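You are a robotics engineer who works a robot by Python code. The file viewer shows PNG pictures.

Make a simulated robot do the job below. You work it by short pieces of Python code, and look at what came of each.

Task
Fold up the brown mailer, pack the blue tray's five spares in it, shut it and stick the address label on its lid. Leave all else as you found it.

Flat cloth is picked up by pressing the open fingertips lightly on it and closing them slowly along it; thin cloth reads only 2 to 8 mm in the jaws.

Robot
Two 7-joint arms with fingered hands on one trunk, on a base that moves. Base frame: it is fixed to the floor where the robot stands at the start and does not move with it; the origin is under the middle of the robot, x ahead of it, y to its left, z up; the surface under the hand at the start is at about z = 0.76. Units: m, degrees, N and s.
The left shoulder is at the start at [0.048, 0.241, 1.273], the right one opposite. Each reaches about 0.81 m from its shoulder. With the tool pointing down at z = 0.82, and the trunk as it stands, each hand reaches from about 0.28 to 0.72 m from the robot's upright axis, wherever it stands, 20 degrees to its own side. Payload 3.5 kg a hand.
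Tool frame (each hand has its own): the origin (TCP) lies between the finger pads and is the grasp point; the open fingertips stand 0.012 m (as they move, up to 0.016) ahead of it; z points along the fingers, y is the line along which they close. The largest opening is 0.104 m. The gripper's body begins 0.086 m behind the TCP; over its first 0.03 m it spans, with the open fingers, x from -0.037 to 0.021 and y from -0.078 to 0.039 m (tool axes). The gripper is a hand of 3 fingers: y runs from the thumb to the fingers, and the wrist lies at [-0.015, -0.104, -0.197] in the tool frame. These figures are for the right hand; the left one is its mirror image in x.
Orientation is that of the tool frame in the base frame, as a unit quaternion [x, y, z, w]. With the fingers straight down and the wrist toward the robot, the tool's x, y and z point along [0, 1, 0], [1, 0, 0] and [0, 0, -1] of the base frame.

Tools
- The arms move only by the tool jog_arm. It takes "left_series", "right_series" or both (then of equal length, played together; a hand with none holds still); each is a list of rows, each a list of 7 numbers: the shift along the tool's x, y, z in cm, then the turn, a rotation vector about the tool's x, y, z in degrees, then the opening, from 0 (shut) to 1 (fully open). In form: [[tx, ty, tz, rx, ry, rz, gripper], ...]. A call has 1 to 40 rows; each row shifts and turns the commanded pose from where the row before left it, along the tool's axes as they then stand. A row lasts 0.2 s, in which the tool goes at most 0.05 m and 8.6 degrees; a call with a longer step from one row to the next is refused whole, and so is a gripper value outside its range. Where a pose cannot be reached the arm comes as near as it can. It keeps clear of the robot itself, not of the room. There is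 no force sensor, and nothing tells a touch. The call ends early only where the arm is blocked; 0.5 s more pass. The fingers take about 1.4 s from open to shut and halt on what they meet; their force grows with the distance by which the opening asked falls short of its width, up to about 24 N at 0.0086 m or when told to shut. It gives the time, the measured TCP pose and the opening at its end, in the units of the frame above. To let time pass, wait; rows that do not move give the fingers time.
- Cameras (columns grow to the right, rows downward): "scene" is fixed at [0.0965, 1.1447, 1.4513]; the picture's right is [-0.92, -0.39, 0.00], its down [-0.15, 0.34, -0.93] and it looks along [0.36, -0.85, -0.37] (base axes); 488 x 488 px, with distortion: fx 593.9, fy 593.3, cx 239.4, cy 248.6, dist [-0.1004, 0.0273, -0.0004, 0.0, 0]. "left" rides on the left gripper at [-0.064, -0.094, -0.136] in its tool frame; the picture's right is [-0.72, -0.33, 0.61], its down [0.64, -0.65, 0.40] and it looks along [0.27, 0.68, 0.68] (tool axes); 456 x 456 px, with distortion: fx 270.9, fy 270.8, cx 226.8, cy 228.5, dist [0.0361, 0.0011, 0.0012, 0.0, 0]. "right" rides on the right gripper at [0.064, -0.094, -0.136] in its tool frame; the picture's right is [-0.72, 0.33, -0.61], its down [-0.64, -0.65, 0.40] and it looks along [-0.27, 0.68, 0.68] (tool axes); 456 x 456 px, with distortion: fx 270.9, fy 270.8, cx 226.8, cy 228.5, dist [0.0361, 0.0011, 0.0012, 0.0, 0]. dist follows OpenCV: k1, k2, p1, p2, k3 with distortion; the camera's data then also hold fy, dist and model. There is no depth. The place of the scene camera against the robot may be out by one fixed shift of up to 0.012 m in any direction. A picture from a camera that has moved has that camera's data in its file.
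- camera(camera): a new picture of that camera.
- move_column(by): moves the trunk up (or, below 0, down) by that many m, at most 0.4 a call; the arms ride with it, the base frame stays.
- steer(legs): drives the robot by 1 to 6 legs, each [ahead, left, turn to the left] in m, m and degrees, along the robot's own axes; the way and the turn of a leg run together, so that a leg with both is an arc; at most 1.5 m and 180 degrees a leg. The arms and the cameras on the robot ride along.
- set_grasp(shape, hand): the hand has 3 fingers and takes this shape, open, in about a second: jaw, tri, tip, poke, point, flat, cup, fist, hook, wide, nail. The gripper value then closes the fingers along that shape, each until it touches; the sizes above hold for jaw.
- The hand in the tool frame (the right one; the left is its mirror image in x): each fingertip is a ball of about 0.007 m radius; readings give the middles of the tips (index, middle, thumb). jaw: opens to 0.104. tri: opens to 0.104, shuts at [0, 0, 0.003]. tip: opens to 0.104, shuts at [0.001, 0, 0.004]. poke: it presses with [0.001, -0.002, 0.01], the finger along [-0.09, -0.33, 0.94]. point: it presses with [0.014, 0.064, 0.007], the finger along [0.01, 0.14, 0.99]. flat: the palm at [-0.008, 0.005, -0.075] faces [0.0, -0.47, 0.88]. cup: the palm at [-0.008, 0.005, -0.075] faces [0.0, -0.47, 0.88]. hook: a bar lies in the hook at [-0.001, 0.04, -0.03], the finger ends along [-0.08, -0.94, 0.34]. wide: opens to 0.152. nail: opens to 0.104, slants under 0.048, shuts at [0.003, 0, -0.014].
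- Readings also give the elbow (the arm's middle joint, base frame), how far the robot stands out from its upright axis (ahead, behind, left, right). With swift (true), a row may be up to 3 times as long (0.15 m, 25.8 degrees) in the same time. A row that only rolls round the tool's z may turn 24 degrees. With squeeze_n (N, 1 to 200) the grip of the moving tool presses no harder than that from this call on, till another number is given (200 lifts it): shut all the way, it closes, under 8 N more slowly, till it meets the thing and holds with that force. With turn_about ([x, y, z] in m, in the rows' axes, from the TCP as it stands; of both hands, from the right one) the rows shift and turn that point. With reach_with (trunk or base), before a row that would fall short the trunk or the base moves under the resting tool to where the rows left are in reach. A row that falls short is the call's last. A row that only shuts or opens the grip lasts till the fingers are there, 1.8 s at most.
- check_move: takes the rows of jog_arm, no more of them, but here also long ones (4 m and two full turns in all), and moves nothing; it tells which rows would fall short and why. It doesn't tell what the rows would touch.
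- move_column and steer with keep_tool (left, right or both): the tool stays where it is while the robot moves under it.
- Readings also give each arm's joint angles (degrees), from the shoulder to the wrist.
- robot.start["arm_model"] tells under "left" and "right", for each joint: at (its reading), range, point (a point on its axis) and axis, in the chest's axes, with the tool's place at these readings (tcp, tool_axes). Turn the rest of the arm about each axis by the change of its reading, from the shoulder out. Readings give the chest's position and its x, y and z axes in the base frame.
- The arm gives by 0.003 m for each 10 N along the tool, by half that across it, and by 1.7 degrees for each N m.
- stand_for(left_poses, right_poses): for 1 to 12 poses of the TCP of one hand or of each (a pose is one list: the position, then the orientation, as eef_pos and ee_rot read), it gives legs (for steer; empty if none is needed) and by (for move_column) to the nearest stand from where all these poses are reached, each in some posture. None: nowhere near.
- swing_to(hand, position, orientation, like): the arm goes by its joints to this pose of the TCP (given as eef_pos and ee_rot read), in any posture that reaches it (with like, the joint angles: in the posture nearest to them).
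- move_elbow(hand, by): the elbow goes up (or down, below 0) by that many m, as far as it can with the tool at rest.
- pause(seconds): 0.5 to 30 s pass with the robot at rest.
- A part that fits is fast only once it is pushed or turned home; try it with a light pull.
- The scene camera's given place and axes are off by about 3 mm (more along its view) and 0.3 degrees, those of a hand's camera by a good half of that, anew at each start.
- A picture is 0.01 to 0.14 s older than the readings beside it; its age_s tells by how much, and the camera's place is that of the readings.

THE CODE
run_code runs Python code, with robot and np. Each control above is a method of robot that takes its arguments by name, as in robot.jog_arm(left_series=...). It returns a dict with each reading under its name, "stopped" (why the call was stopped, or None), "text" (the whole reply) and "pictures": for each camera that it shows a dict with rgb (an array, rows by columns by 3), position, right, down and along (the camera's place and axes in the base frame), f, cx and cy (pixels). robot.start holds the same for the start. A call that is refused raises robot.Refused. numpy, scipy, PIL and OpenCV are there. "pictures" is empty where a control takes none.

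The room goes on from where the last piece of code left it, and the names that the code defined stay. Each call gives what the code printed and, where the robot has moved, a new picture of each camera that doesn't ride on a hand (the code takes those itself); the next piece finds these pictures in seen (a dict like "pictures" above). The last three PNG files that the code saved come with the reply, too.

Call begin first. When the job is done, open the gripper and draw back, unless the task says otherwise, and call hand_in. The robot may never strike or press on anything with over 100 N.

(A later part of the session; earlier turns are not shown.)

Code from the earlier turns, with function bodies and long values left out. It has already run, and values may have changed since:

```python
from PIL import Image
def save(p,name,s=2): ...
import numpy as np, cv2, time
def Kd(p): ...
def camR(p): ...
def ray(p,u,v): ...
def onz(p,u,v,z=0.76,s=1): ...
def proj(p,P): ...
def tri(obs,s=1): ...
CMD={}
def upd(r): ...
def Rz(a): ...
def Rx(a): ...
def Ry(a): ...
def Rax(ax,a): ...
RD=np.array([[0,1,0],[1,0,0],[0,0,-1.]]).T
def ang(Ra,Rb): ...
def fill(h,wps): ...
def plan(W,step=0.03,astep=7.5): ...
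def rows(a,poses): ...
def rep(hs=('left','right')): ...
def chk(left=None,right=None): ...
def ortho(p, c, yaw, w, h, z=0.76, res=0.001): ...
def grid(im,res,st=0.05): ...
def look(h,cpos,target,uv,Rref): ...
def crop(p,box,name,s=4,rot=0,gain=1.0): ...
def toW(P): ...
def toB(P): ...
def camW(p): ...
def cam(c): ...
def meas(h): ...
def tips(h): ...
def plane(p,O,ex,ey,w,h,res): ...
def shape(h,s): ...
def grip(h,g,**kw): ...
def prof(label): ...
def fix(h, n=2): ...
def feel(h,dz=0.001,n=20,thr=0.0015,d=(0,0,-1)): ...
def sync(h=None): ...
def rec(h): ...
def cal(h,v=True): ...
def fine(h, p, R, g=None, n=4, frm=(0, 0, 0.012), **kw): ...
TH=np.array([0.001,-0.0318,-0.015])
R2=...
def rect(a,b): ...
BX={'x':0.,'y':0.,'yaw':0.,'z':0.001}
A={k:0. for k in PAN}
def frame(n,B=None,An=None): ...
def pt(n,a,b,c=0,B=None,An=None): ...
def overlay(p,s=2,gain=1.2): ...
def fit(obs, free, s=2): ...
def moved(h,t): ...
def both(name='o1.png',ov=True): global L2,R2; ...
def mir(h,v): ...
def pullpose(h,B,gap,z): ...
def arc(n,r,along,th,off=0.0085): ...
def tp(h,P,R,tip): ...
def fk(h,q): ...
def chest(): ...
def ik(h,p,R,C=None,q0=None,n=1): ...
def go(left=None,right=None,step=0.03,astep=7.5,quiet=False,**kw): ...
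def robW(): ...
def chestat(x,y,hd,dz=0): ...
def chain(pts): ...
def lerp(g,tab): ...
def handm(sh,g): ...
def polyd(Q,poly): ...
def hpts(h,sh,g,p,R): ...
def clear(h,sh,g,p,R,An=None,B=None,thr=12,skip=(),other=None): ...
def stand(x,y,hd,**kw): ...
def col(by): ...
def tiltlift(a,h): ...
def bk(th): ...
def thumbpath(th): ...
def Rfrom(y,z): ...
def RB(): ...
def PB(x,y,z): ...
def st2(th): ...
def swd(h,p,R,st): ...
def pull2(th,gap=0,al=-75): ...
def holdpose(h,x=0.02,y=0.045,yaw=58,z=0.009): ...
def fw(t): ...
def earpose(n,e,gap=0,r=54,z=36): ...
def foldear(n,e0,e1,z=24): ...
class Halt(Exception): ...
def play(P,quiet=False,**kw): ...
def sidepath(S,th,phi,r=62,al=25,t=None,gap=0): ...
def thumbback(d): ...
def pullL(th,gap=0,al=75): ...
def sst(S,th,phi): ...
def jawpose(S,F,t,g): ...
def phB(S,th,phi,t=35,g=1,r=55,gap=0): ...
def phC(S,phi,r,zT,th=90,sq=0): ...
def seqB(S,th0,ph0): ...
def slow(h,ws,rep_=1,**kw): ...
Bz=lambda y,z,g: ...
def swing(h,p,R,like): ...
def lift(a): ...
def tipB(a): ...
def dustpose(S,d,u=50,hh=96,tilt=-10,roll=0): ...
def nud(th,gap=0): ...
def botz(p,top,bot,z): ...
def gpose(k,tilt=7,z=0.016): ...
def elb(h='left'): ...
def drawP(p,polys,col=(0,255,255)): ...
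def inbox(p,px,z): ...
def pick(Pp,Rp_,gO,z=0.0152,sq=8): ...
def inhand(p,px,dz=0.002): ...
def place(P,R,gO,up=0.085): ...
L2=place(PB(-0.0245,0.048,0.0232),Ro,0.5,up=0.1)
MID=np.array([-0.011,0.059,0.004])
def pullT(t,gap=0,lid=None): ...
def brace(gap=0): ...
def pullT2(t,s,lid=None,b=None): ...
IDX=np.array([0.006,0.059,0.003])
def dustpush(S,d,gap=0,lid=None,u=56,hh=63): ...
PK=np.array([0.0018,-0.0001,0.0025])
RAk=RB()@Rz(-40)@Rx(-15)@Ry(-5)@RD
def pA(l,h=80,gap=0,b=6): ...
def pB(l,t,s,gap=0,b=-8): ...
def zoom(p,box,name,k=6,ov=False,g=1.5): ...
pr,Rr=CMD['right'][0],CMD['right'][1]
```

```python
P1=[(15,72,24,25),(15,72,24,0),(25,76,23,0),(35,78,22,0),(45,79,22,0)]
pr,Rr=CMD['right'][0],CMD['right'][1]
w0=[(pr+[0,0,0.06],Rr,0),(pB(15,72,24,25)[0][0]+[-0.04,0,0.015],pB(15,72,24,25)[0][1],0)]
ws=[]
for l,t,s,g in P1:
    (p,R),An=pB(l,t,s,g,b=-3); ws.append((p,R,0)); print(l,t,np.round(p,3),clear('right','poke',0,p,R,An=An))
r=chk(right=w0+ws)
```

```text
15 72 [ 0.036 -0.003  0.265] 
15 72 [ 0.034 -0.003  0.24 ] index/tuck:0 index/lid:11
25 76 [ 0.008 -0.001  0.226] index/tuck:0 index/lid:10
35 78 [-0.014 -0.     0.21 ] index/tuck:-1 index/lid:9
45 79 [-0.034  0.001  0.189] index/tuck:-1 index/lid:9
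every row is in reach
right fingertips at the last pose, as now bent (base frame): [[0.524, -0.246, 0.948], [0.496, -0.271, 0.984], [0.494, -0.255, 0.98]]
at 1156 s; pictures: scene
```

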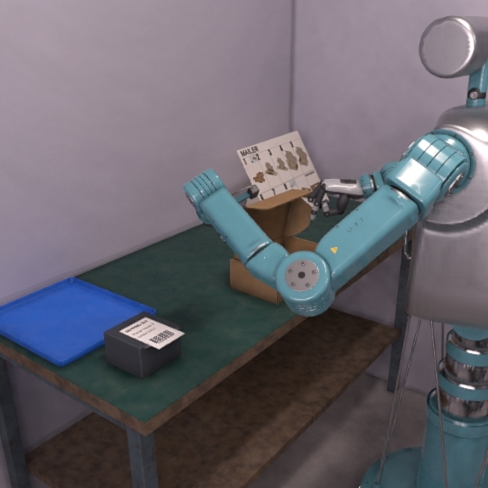

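```python
go(right=w0+ws[:1],step=0.02)
go(right=ws[1:4],step=0.006)
A.update(lid=35,tuck=78)
both()
```

```text
right t 1158.5 pos [ 0.0373 -0.0026  0.2654] err mm [0.9 0.5 0.5] aerr 0.4 w 0.0002 q [57.4, 13.5, -40.2, 106.4, 34.0, -78.1, 17.2]
right t 1161.8 pos [-0.0143  0.0004  0.2103] err mm [-0.3  0.6  0.7] aerr 0.7 w 0.0002 q [34.7, 20.3, -41.9, 122.1, 16.5, -57.6, 20.0]
at 1162 s; pictures: scene, left.png, right.png
```

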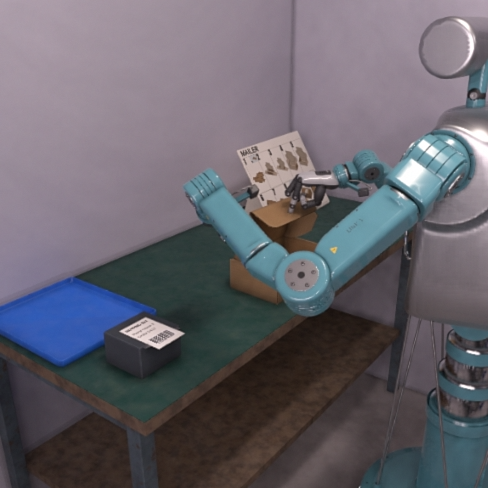

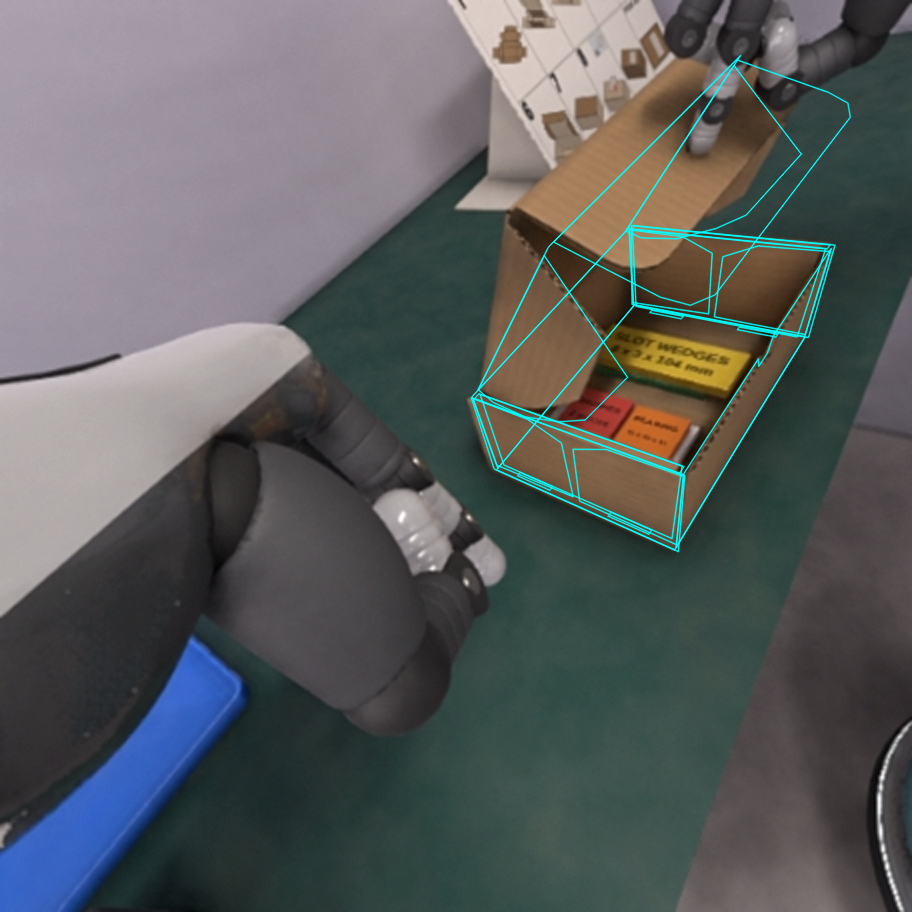

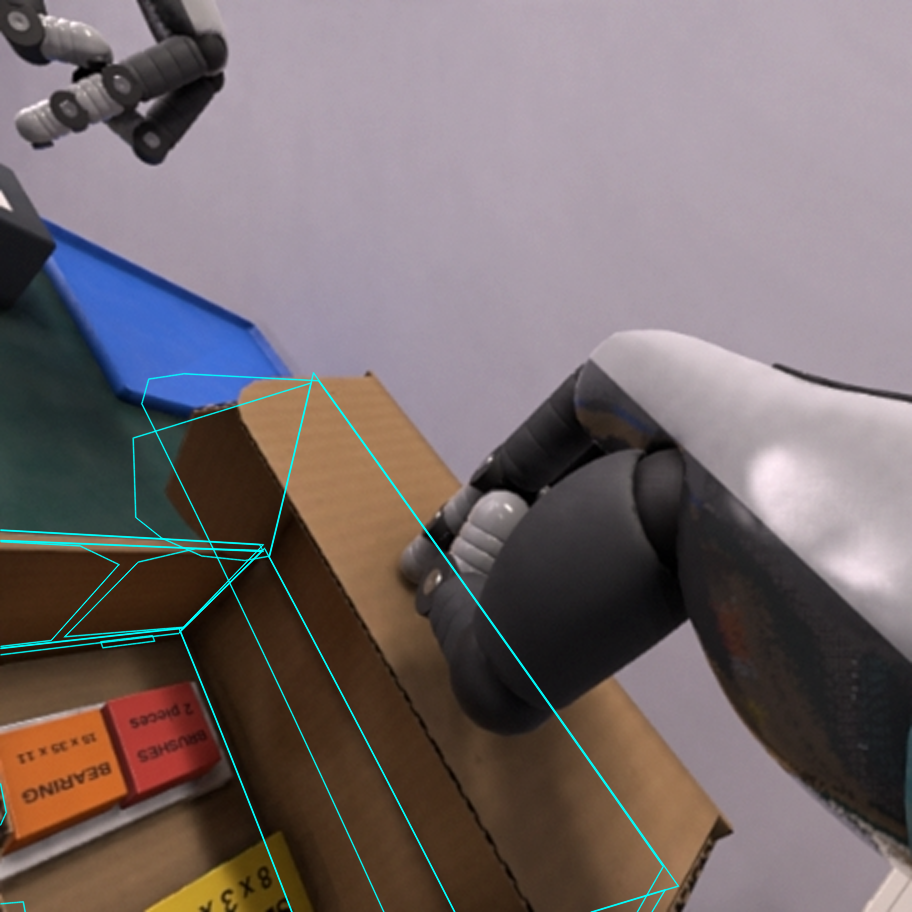

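```python
fit([(L2,509,211,'lid',148,110,0),(R2,369,372,'lid',148,110,0),(R2,733,831,'lid',148,-110,0),(L2,598,336,'dustL',71,-118,0),(R2,194,412,'dustL',71,-118,0),(L2,645,267,'tuck',75,95,0),(R2,241,392,'tuck',75,95,0)],['lid','tuck','dustL'])
pr,Rr=meas('right')[:2]
o,Rt=frame('tuck'); print('finger in tuck frame',(pr+Rr@mir('right',PK)-o)@Rt*1000)
zoom(L2,(600,100,850,350),'a.png',k=7,g=1.8)
zoom(L2,(440,280,640,480),'b.png',k=8,g=1.8)
R3=dict(R2); R3['rgb']=np.asarray(R2['rgb']).astype(float)
zoom(R3,(120,400,360,640),'c.png',k=7,g=2.5)
```

```text
{'lid': 23.437, 'tuck': 90.3641, 'dustL': 84.5944} res [-10.2   3.4  -2.1  -1.6 -14.8 -12.1   1.   -2.1   5.5  -4.5   2.6   1.5
 -11.5  -4.5]
finger in tuck frame [51.5139 -2.418  -6.7473]
at 1162 s; pictures: a.png, b.png, c.png
```

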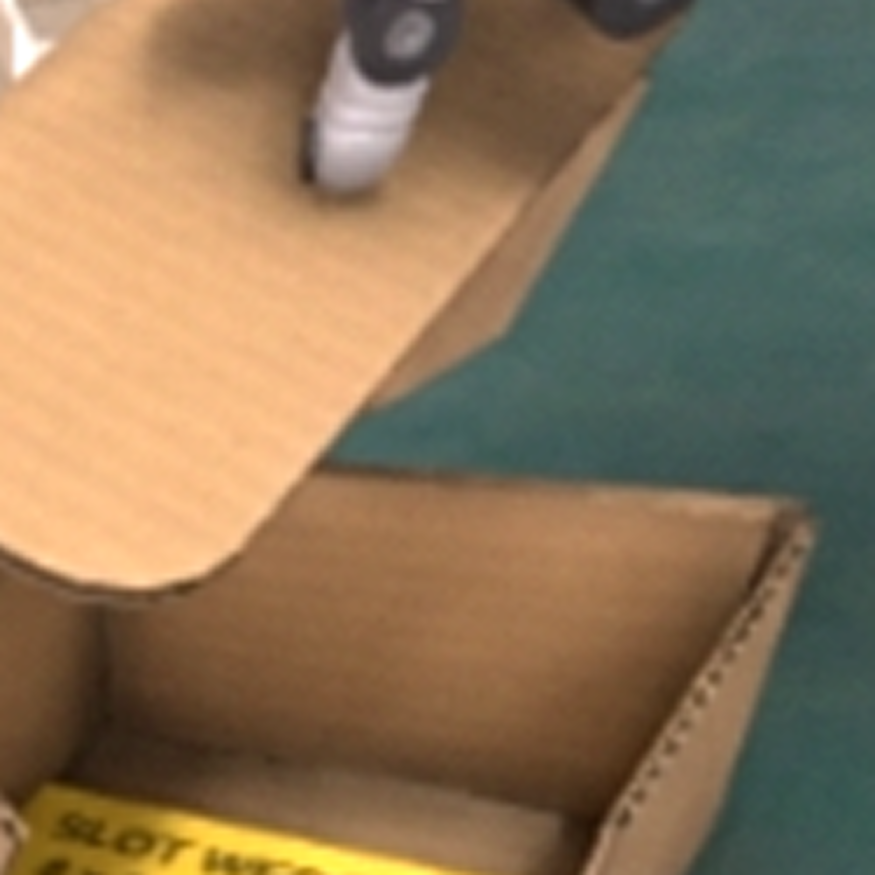

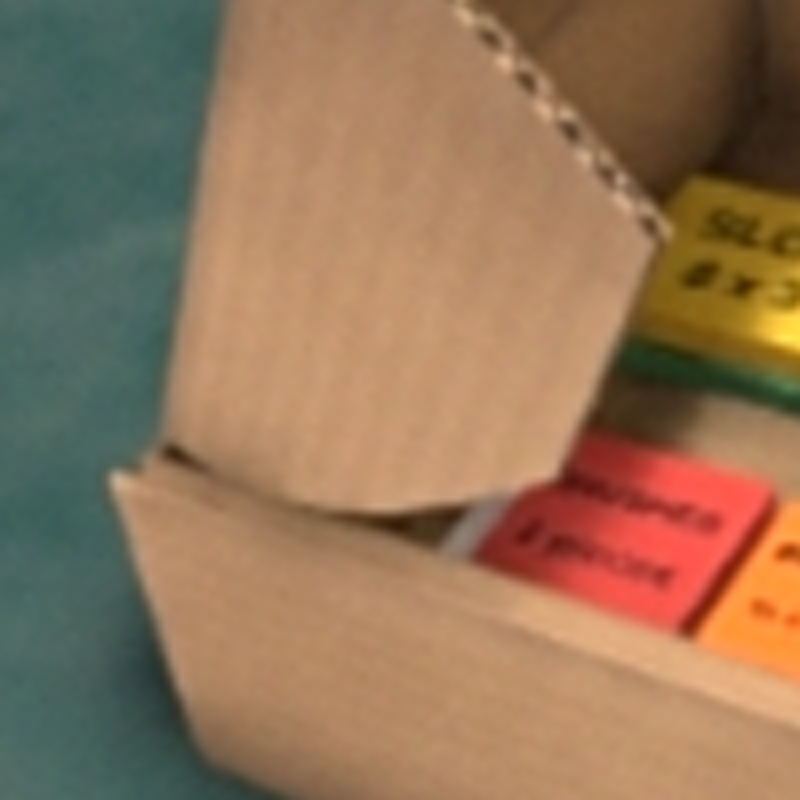

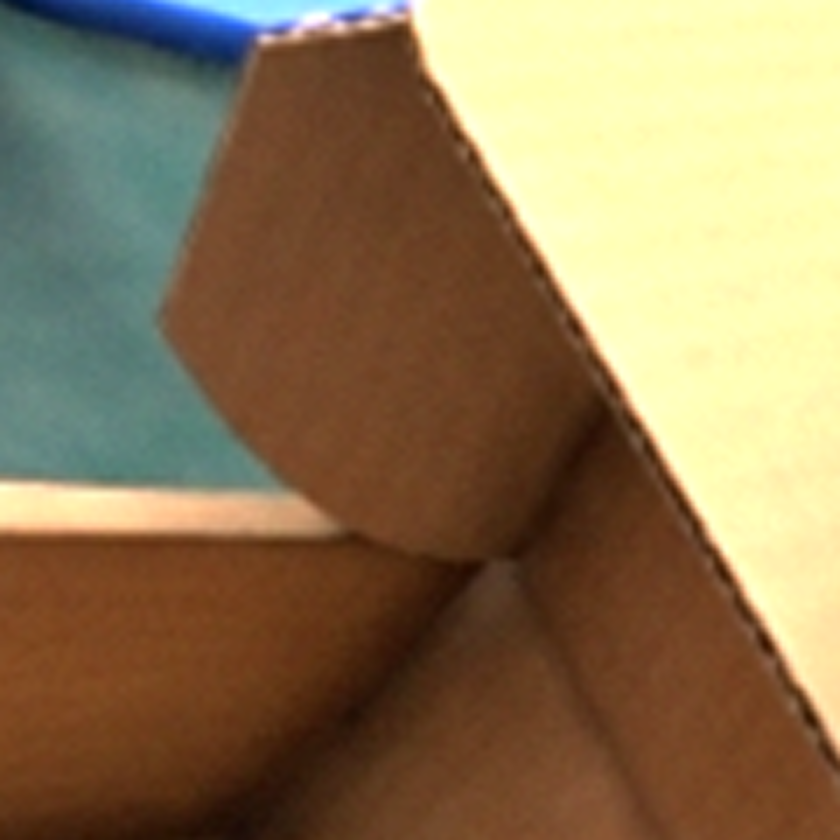

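```python
pr,Rr=CMD['right'][0],CMD['right'][1]
go(right=[(pr+[0.0,0,0.02],Rr,0),(pr+[-0.01,0,0.05],Rr,0),(pr+[-0.04,-0.05,0.07],Rr,0)],step=0.012)
both()
print(robW())
```

```text
right t 1164.7 pos [-0.0575 -0.0513  0.2815] err mm [-3.5 -1.2  1.9] aerr 0.6 w 0.0002 q [37.8, 28.3, -33.9, 138.4, 27.2, -70.9, 23.7]
(array([-0.5205, -0.0001]), -0.40000000000000036)
at 1165 s; pictures: scene, left.png, right.png
```

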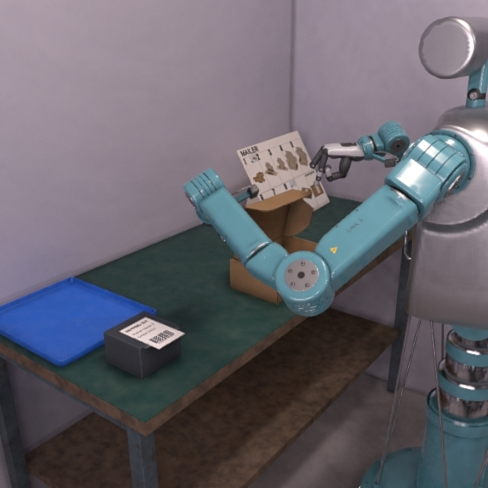

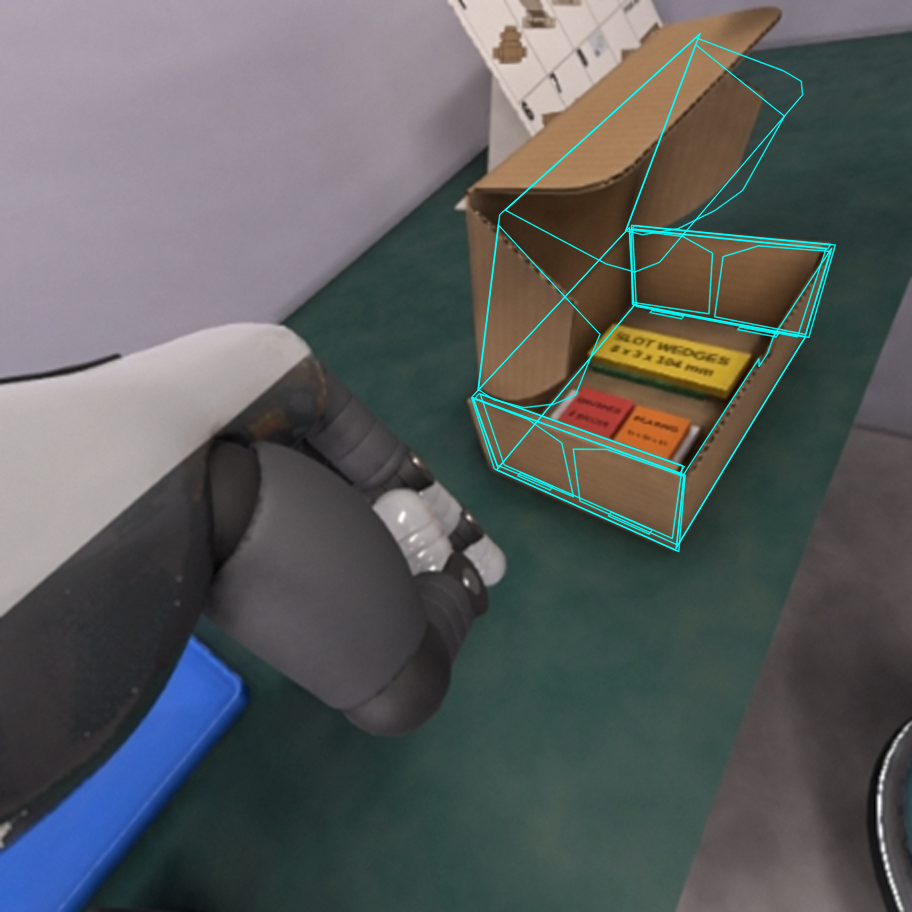

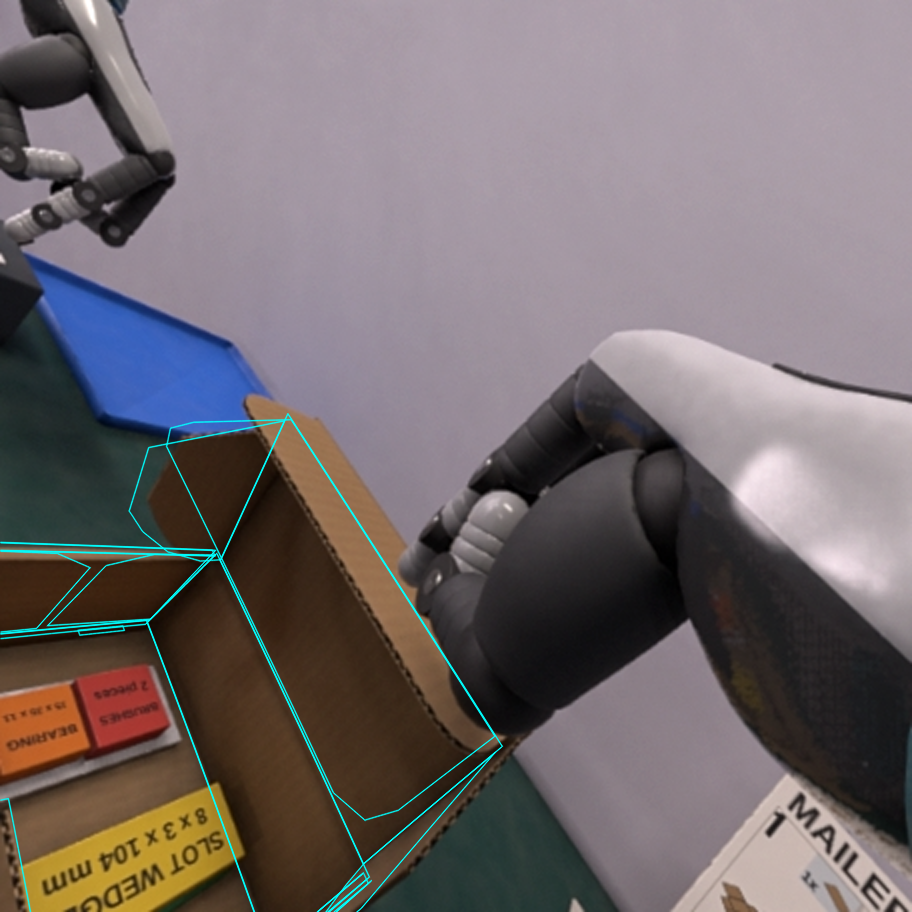

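```python
fit([(L2,468,191,'lid',148,110,0),(R2,318,417,'lid',148,110,0),(L2,572,302,'dustL',71,-118,0),(L2,763,96,'dustR',71,118,0),(L2,780,12,'tuck',71,-101,0),(R2,248,398,'tuck',71,101,0),(R2,182,436,'dustL',71,-118,0)],['lid','tuck','dustL','dustR'])
for d,gap in [(83,40),(83,0),(100,0),(115,0),(133,0)]:
    (pl,Rl),An=dustpush('L',d,gap); (pr,Rr),_=dustpush('R',d,gap); An['dustR']=d
    print(d,gap,np.round(pl,3),np.round(pr,3),round(swd('left',pl,Rl,(-0.52,0,0)),3),round(swd('right',pr,Rr,(-0.52,0,0)),3))
    print('   L',clear('left','jaw',1,pl,Rl,An=An,other=('jaw',1,pr,Rr)))
    print('   R',clear('right','jaw',1,pr,Rr,An=An))
def dws(S,seq): return [(*dustpush(S,d,g)[0],1) for d,g in seq]
seq=[(83,40),(83,0),(100,0),(115,0),(133,0)]
wl=dws('L',seq); wr=dws('R',seq)
pr,Rr=CMD['right'][0],CMD['right'][1]
wr0=[(np.array([-0.06,-0.19,0.26]),Rr,1),(wr[0][0]+[-0.02,-0.01,0.03],wr[0][1],1)]
wl0=[(wl[0][0]+[-0.02,0.03,0.02],wl[0][1],1)]
r=chk(right=wr0+wr); r=chk(left=wl0+wl)
```

```text
{'lid': 14.5639, 'tuck': 76.2293, 'dustL': 84.7737, 'dustR': 86.4008} res [-5.8  6.5 -0.3 -2.2 -0.2 -0.2 -1.7 -1.3  1.4 -0.2 -9.6 -8.1  6.7 -2.6]
83 40 [-0.021  0.165  0.129] [-0.042 -0.152  0.129] 0.415 0.375
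   L 
   R 
83 0 [-0.028  0.125  0.128] [-0.044 -0.112  0.128] 0.402 0.369
   L index/dustL:-1 middle/dustL:3
   R index/dustR:-1 middle/dustR:3
100 0 [-0.032  0.108  0.128] [-0.045 -0.095  0.128] 0.395 0.366
   L index/dustL:-1 middle/dustL:4
   R index/dustR:-1 middle/dustR:4
115 0 [-0.03   0.093  0.128] [-0.042 -0.08   0.128] 0.392 0.366
   L index/dustL:-1 middle/dustL:5
   R index/dustR:-1 middle/dustR:5
133 0 [-0.024  0.076  0.13 ] [-0.033 -0.064  0.13 ] 0.395 0.372
   L index/dustL:0 middle/dustL:6
   R index/dustR:0 middle/dustR:6
every row is in reach
right fingertips at the last pose, as now bent (base frame): [[0.509, -0.31, 0.892], [0.481, -0.353, 0.895], [0.486, -0.345, 0.908]]
every row is in reach
left fingertips at the last pose, as now bent (base frame): [[0.548, -0.183, 0.892], [0.549, -0.132, 0.895], [0.549, -0.142, 0.907]]
at 1165 s; pictures: scene
```

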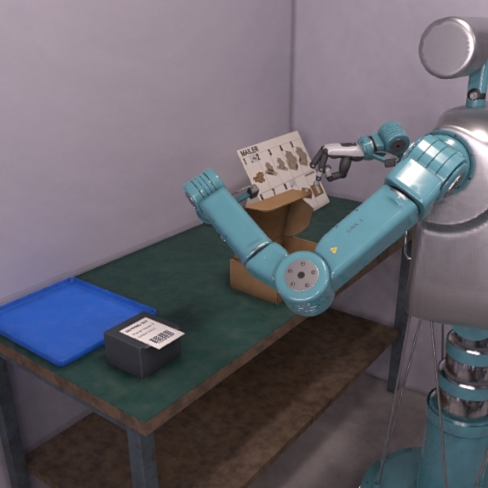

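```python
go(right=[(np.array([-0.06,-0.19,0.27]),CMD['right'][1],0)],quiet=True)
shape('right','jaw'); shape('left','jaw')
seq=[(83,40),(83,0),(100,0),(115,0),(131,0)]
wl=dws('L',seq); wr=dws('R',seq)
go(left=wl0+wl[:1],right=wr0[1:]+wr[:1],step=0.025)
go(left=wl[1:],right=wr[1:],step=0.008)
upd(robot.pause(seconds=1.5))
A['dustL']=A['dustR']=131
both()
```

```text
left t 1171.2 pos [-0.022   0.1635  0.1305] err mm [-0.9 -1.   1.3] aerr 0.5 w 0.1008 q [6.0, 18.3, 4.1, 101.4, 83.0, -50.4, 15.0]
right t 1171.2 pos [-0.041  -0.1519  0.1305] err mm [1.1 0.3 1.3] aerr 0.8 w 0.0988 q [-0.2, 30.0, -10.2, 110.7, 74.5, -25.9, 31.5]
left t 1174.0 pos [-0.0257  0.0767  0.13  ] err mm [-0.9 -1.1  0.5] aerr 0.5 w 0.1003 q [5.3, 12.0, -6.7, 106.4, 66.6, -41.5, 25.4]
right t 1174.0 pos [-0.0348 -0.0663  0.1296] err mm [-0.4 -0.6  0.1] aerr 0.7 w 0.0975 q [1.2, 12.2, -13.7, 112.0, 47.7, -30.8, 42.7]
at 1176 s; pictures: scene, left.png, right.png
```

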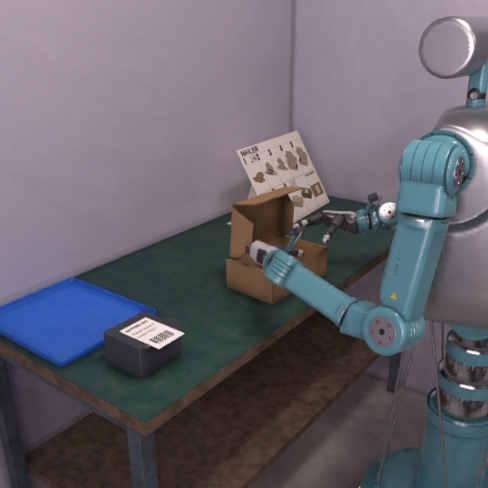

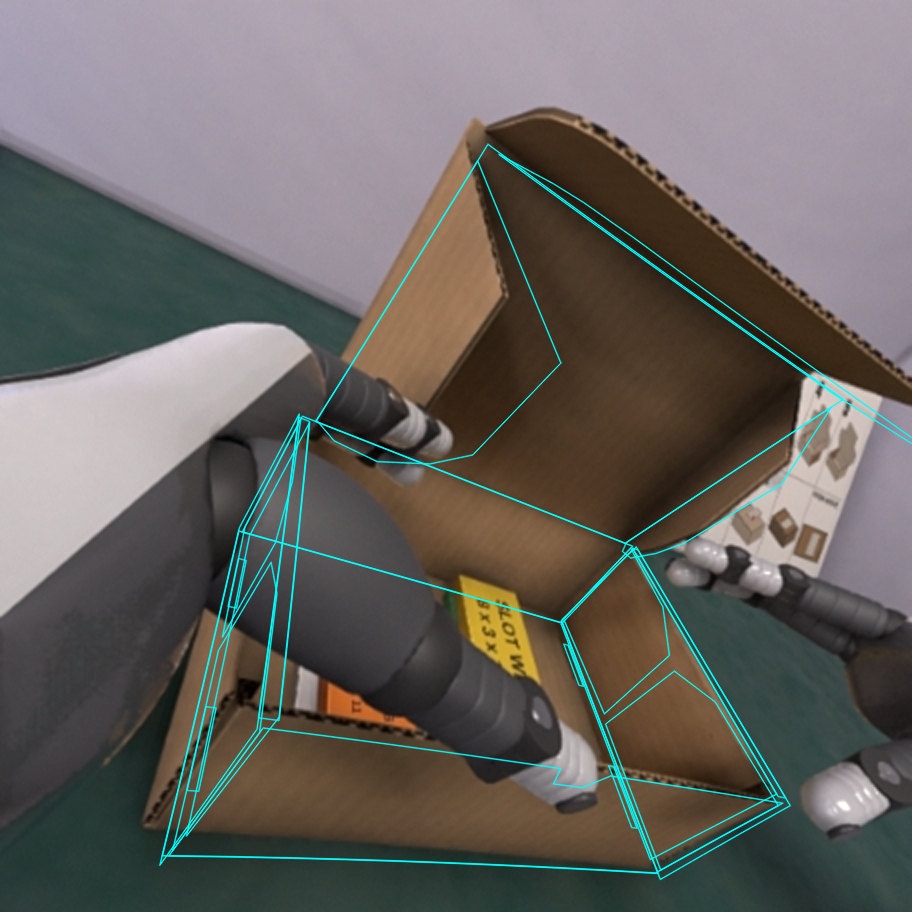

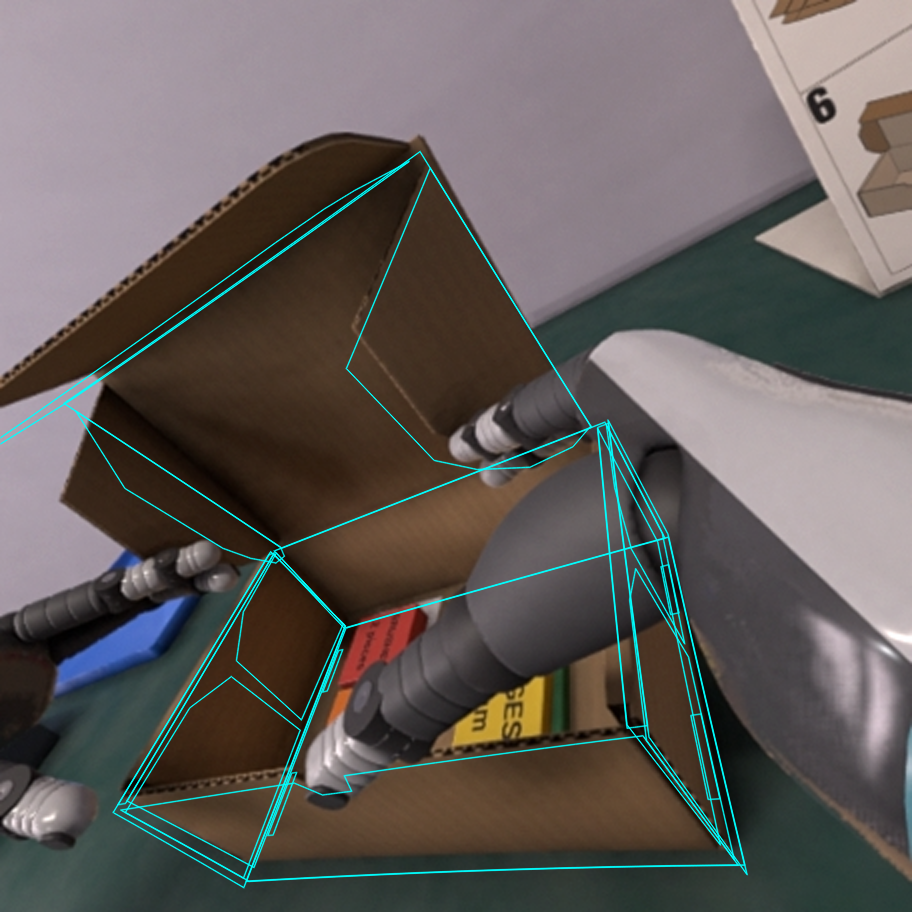

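```python
both(ov=False)
fit([(L2,145,825,'base',-77,121,0),(L2,238,697,'front',82,-119,0),(R2,735,853,'base',-77,-121,0),(R2,122,790,'front',82,-119,0),(R2,636,720,'front',82,119,0),(L2,785,795,'front',82,119,0)],['x','y','yaw'])
A['dustL']=95
fit([(L2,476,122,'lid',148,110,0),(R2,421,138,'lid',148,-110,0),(L2,507,296,'dustL',71,-118,0),(R2,62,500,'dustL',71,-118,0),(R2,354,328,'dustR',71,118,0),(L2,790,462,'dustR',71,118,0),(L2,580,120,'tuck',75,95,0),(R2,322,140,'tuck',75,-95,0)],['lid','tuck','dustL','dustR'])
for h,S in (('left','L'),('right','R')):
    p,R=meas(h)[:2]; o,Rt=frame('dust'+S)
    print(h,[np.round((p+R@mir(h,T)-o)@Rt*1000,1) for T in (IDX,MID)])
```

```text
{'x': 0.0161, 'y': 0.0056, 'yaw': -4.9489} res [  1.9   5.8   6.1  -3.1   0.2   4.    1.5  -0.5  -4.    2.  -10.6  -2.2]
{'lid': 6.4203, 'tuck': 75.0421, 'dustL': 104.1953, 'dustR': 120.9077} res [ -3.6   0.9   5.1  -2.8 -13.2  -8.5  16.8 -14.7   3.5  -8.   -0.6  -5.3
  13.7  12.1 -30.   12.6]
left [array([ 70.9, -56.8,  17.3]), array([ 71.8, -40.2,  13.4])]
right [array([65.3, 57.6, -8.2]), array([ 64.9,  41. , -12.2])]
at 1176 s; pictures: left.png, right.png
```

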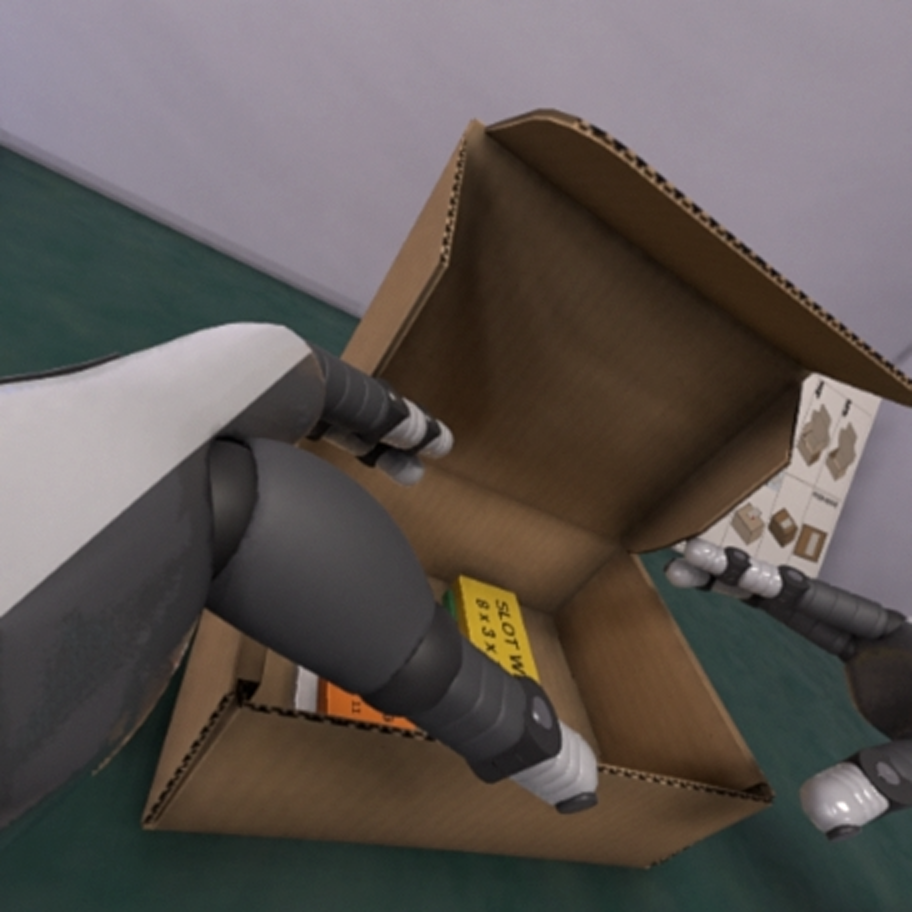

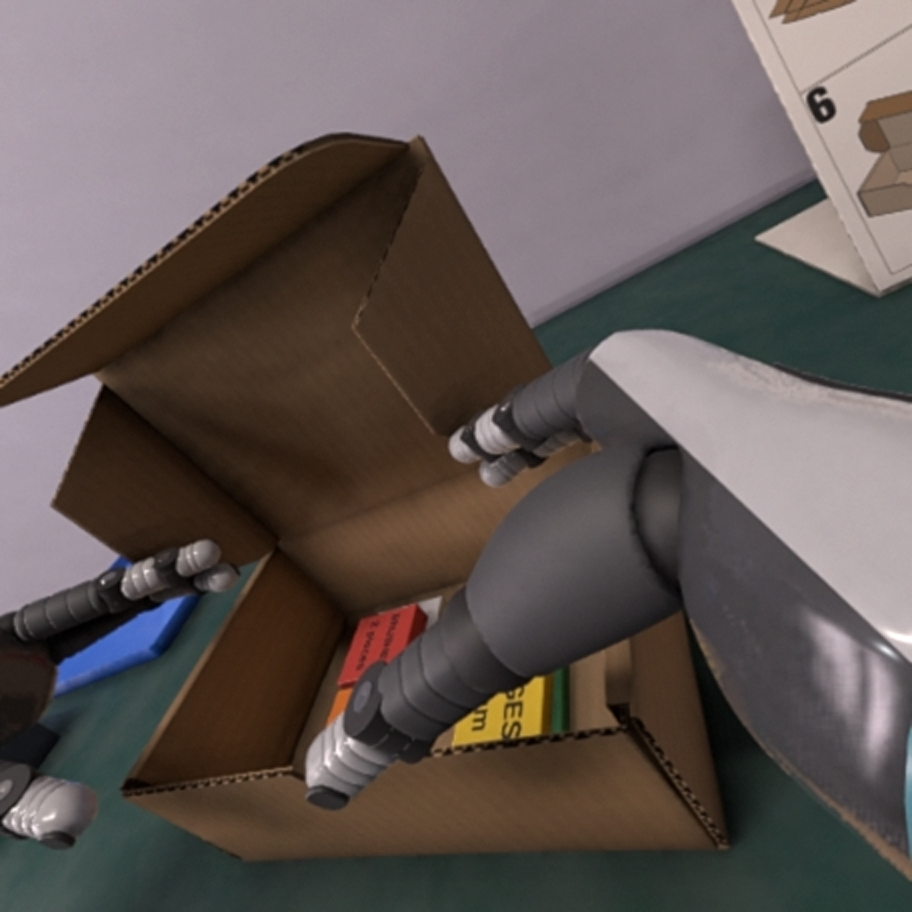

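```python
pl,Rl=CMD['left'][0],CMD['left'][1]; pr,Rr=CMD['right'][0],CMD['right'][1]
go(left=[(pl+[-0.03,0.005,0],Rl,1),(pl+[-0.035,0.06,0],Rl,1),(pl+[-0.035,0.12,0.01],Rl,1)],
   right=[(pr+[-0.005,-0.025,0],Rr,1),(pr+[-0.02,-0.06,0],Rr,1),(pr+[-0.035,-0.12,0.01],Rr,1)],step=0.01)
upd(robot.pause(seconds=1))
A.update(dustL=84,dustR=84)
both()
print(IDX,MID,TH)
```

```text
left t 1179.8 pos [-0.0613  0.197   0.1385] err mm [-1.4 -0.7 -1. ] aerr 0.5 w 0.1039 q [-3.3, 25.0, 7.5, 108.4, 90.1, -47.2, 14.8]
right t 1179.8 pos [-0.0697 -0.186   0.1391] err mm [-0.3 -0.3 -0.4] aerr 0.6 w 0.098 q [-8.7, 35.2, -4.7, 116.2, 80.9, -23.3, 29.4]
[0.006 0.059 0.003] [-0.011  0.059  0.004] [ 0.001  -0.0318 -0.015 ]
at 1181 s; pictures: scene, left.png, right.png
```

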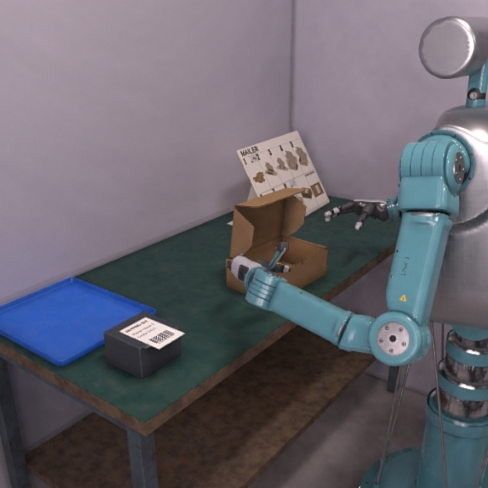

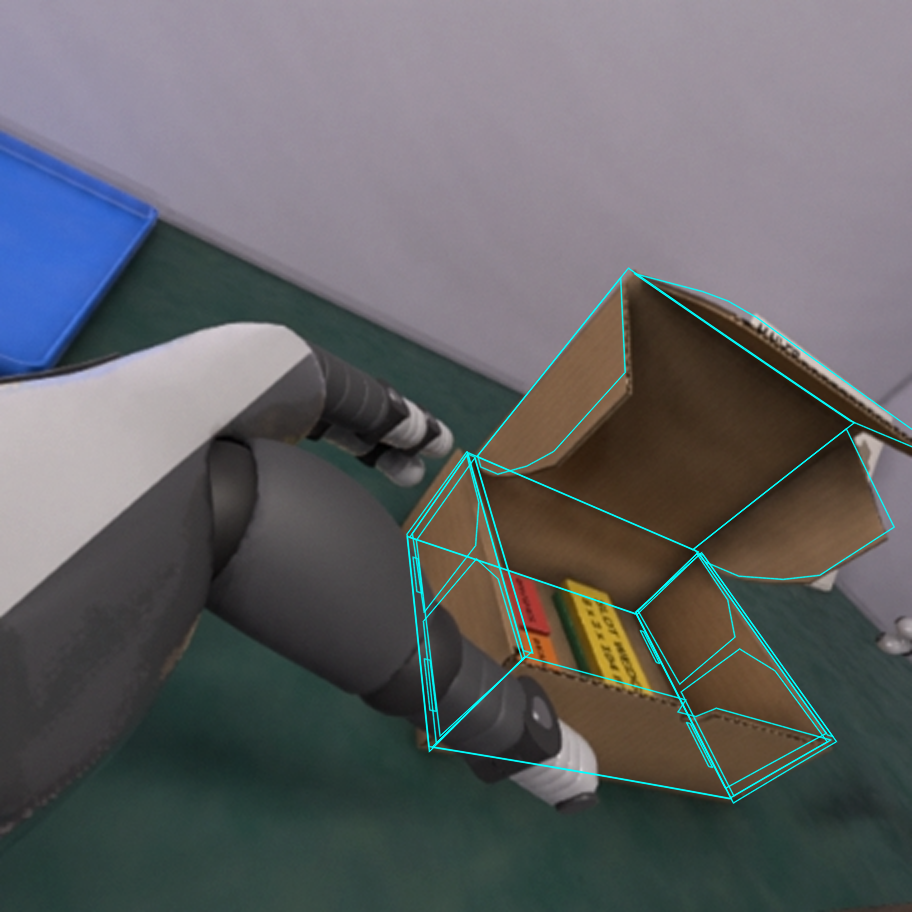

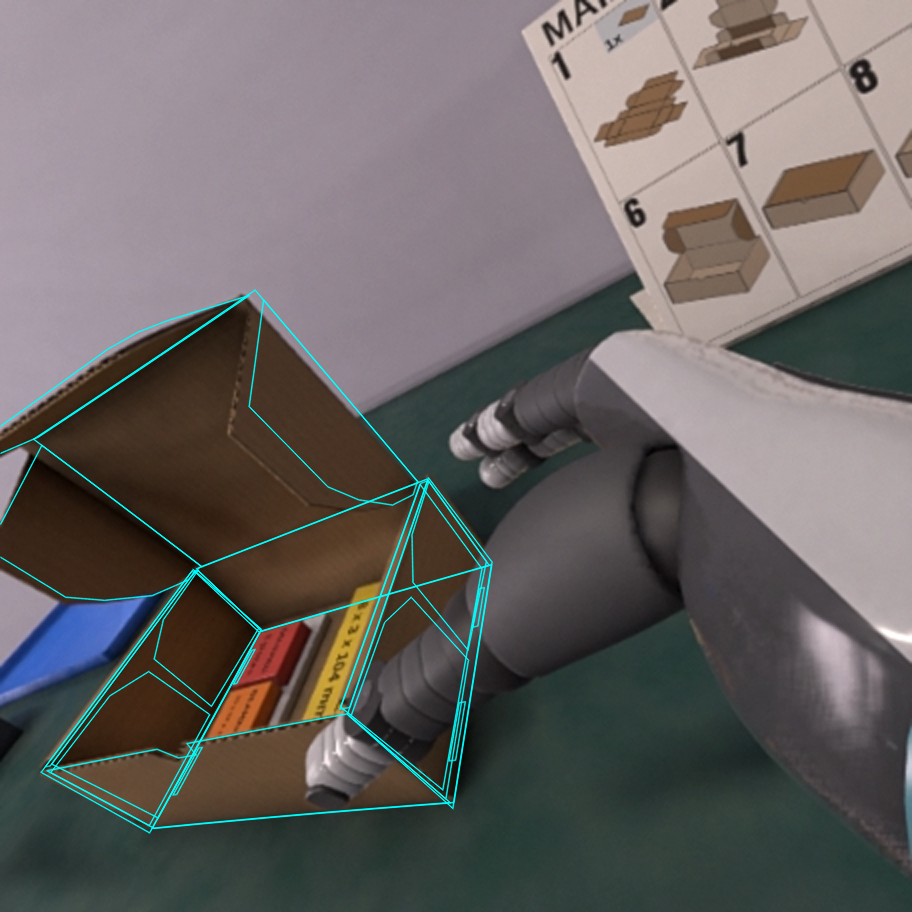

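```python
def raw(p,name,g=1.6,box=None,k=2):
    im=cv2.resize((np.clip(np.asarray(p['rgb']).astype(float)/255,0,1)**(1/g)*255).astype(np.uint8),None,fx=2,fy=2,interpolation=cv2.INTER_CUBIC)
    if box:
        x0,y0,x1,y1=box; im=cv2.resize(im[y0:y1,x0:x1],None,fx=k,fy=k,interpolation=cv2.INTER_CUBIC)
    Image.fromarray(im).save(name)
raw(L2,'a.png',box=(400,250,912,812)); raw(R2,'b.png',box=(0,280,512,842))
```

```text
at 1181 s; pictures: a.png, b.png
```

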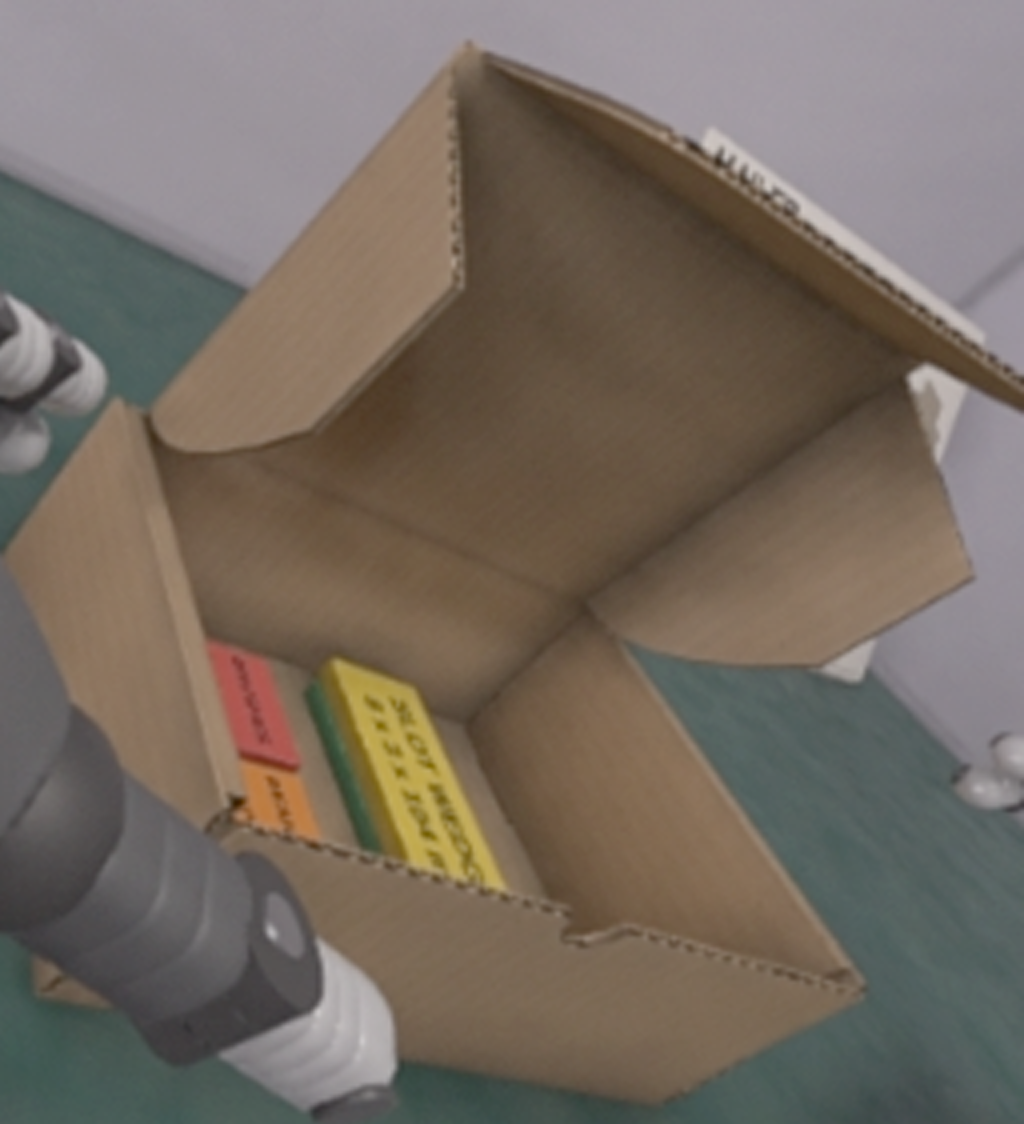

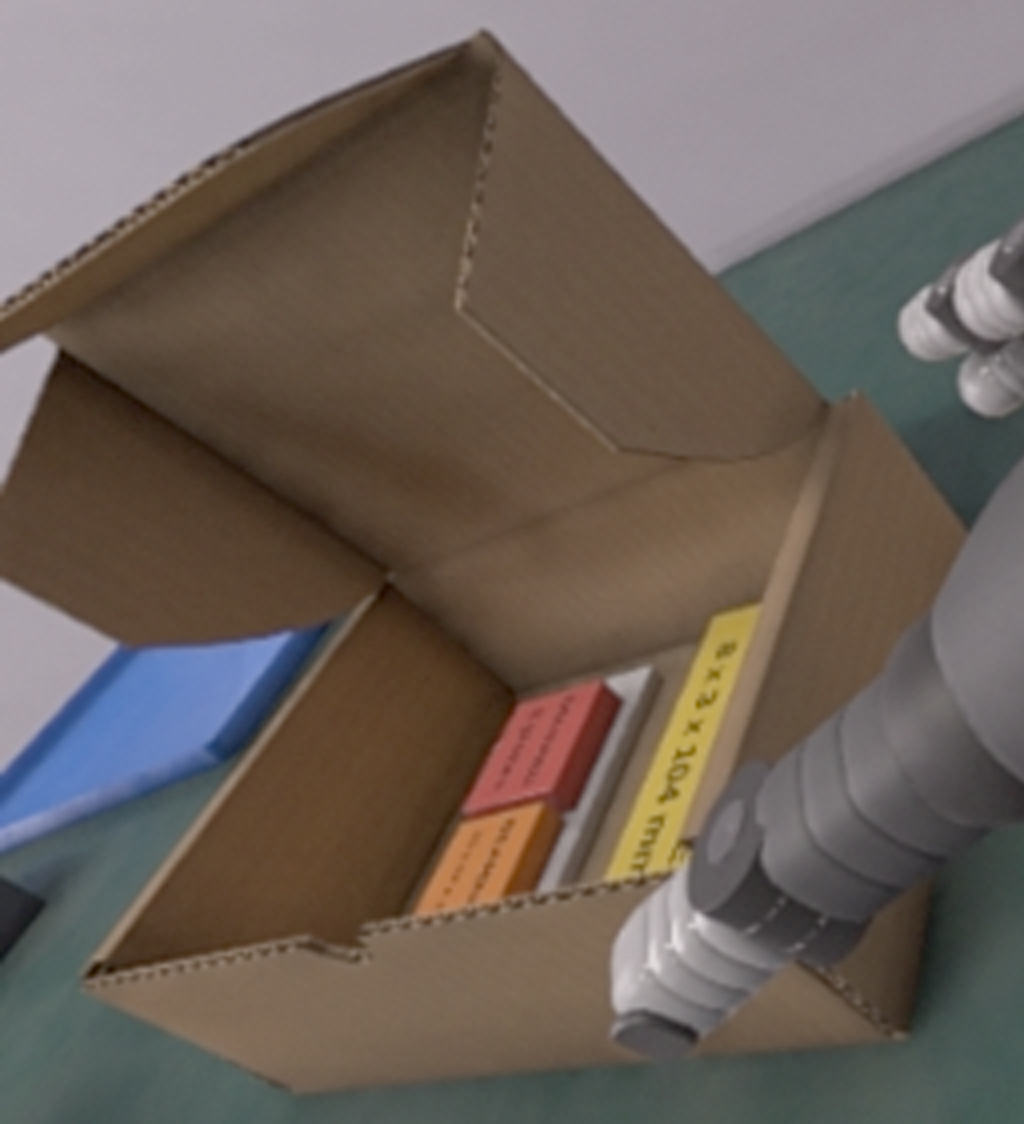

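```python
Lz=lambda x,y:(L2,400+(x+.5)/2-.5,250+(y+.5)/2-.5); Rz_=lambda x,y:(R2,(x+.5)/2-.5,280+(y+.5)/2-.5)
T={'dRtop':((972,576),(460,305)),'dRbot':((822,665),(620,448)),'dLbot':((316,430),(125,645)),'lidL':((470,43),(50,335)),'lidR':((915,360),(484,32)),'fTL':((210,828),(85,985)),'nL':((570,908),(310,937)),'nR':((625,928),(370,925)),'fBL':((35,993),(295,1093)),'fBR':((660,1103),(908,1035)),'bL':((150,415),(390,578)),'bR':((585,603),(830,403))}
o,Rb=frame('base'); Q={}
for k,(a,b) in T.items():
    r=tri([Lz(*a),Rz_(*b)],2); P=r[0] if isinstance(r,tuple) else r
    Q[k]=P; print(k,np.round((P-o)@Rb*1000,1))
```

```text
dRtop [  -7.9 -106.5  189.4]
dRbot [  -2.  -106.5  138.4]
dLbot [ -1.7 114.5 140.1]
lidL [ 60.4 110.2 229.3]
lidR [  60.6 -107.2  228.9]
fTL [-77.7 125.8  78.2]
nL [-77.6  12.9  81.3]
nR [-77.4  -9.9  80.2]
fBL [-75.1 125.1  -0.5]
fBR [ -75.  -118.9   -0.9]
bL [ 75.1 112.9  83.4]
bR [  77.6 -108.9   82.4]
at 1181 s; pictures: none, as the robot has not moved
```

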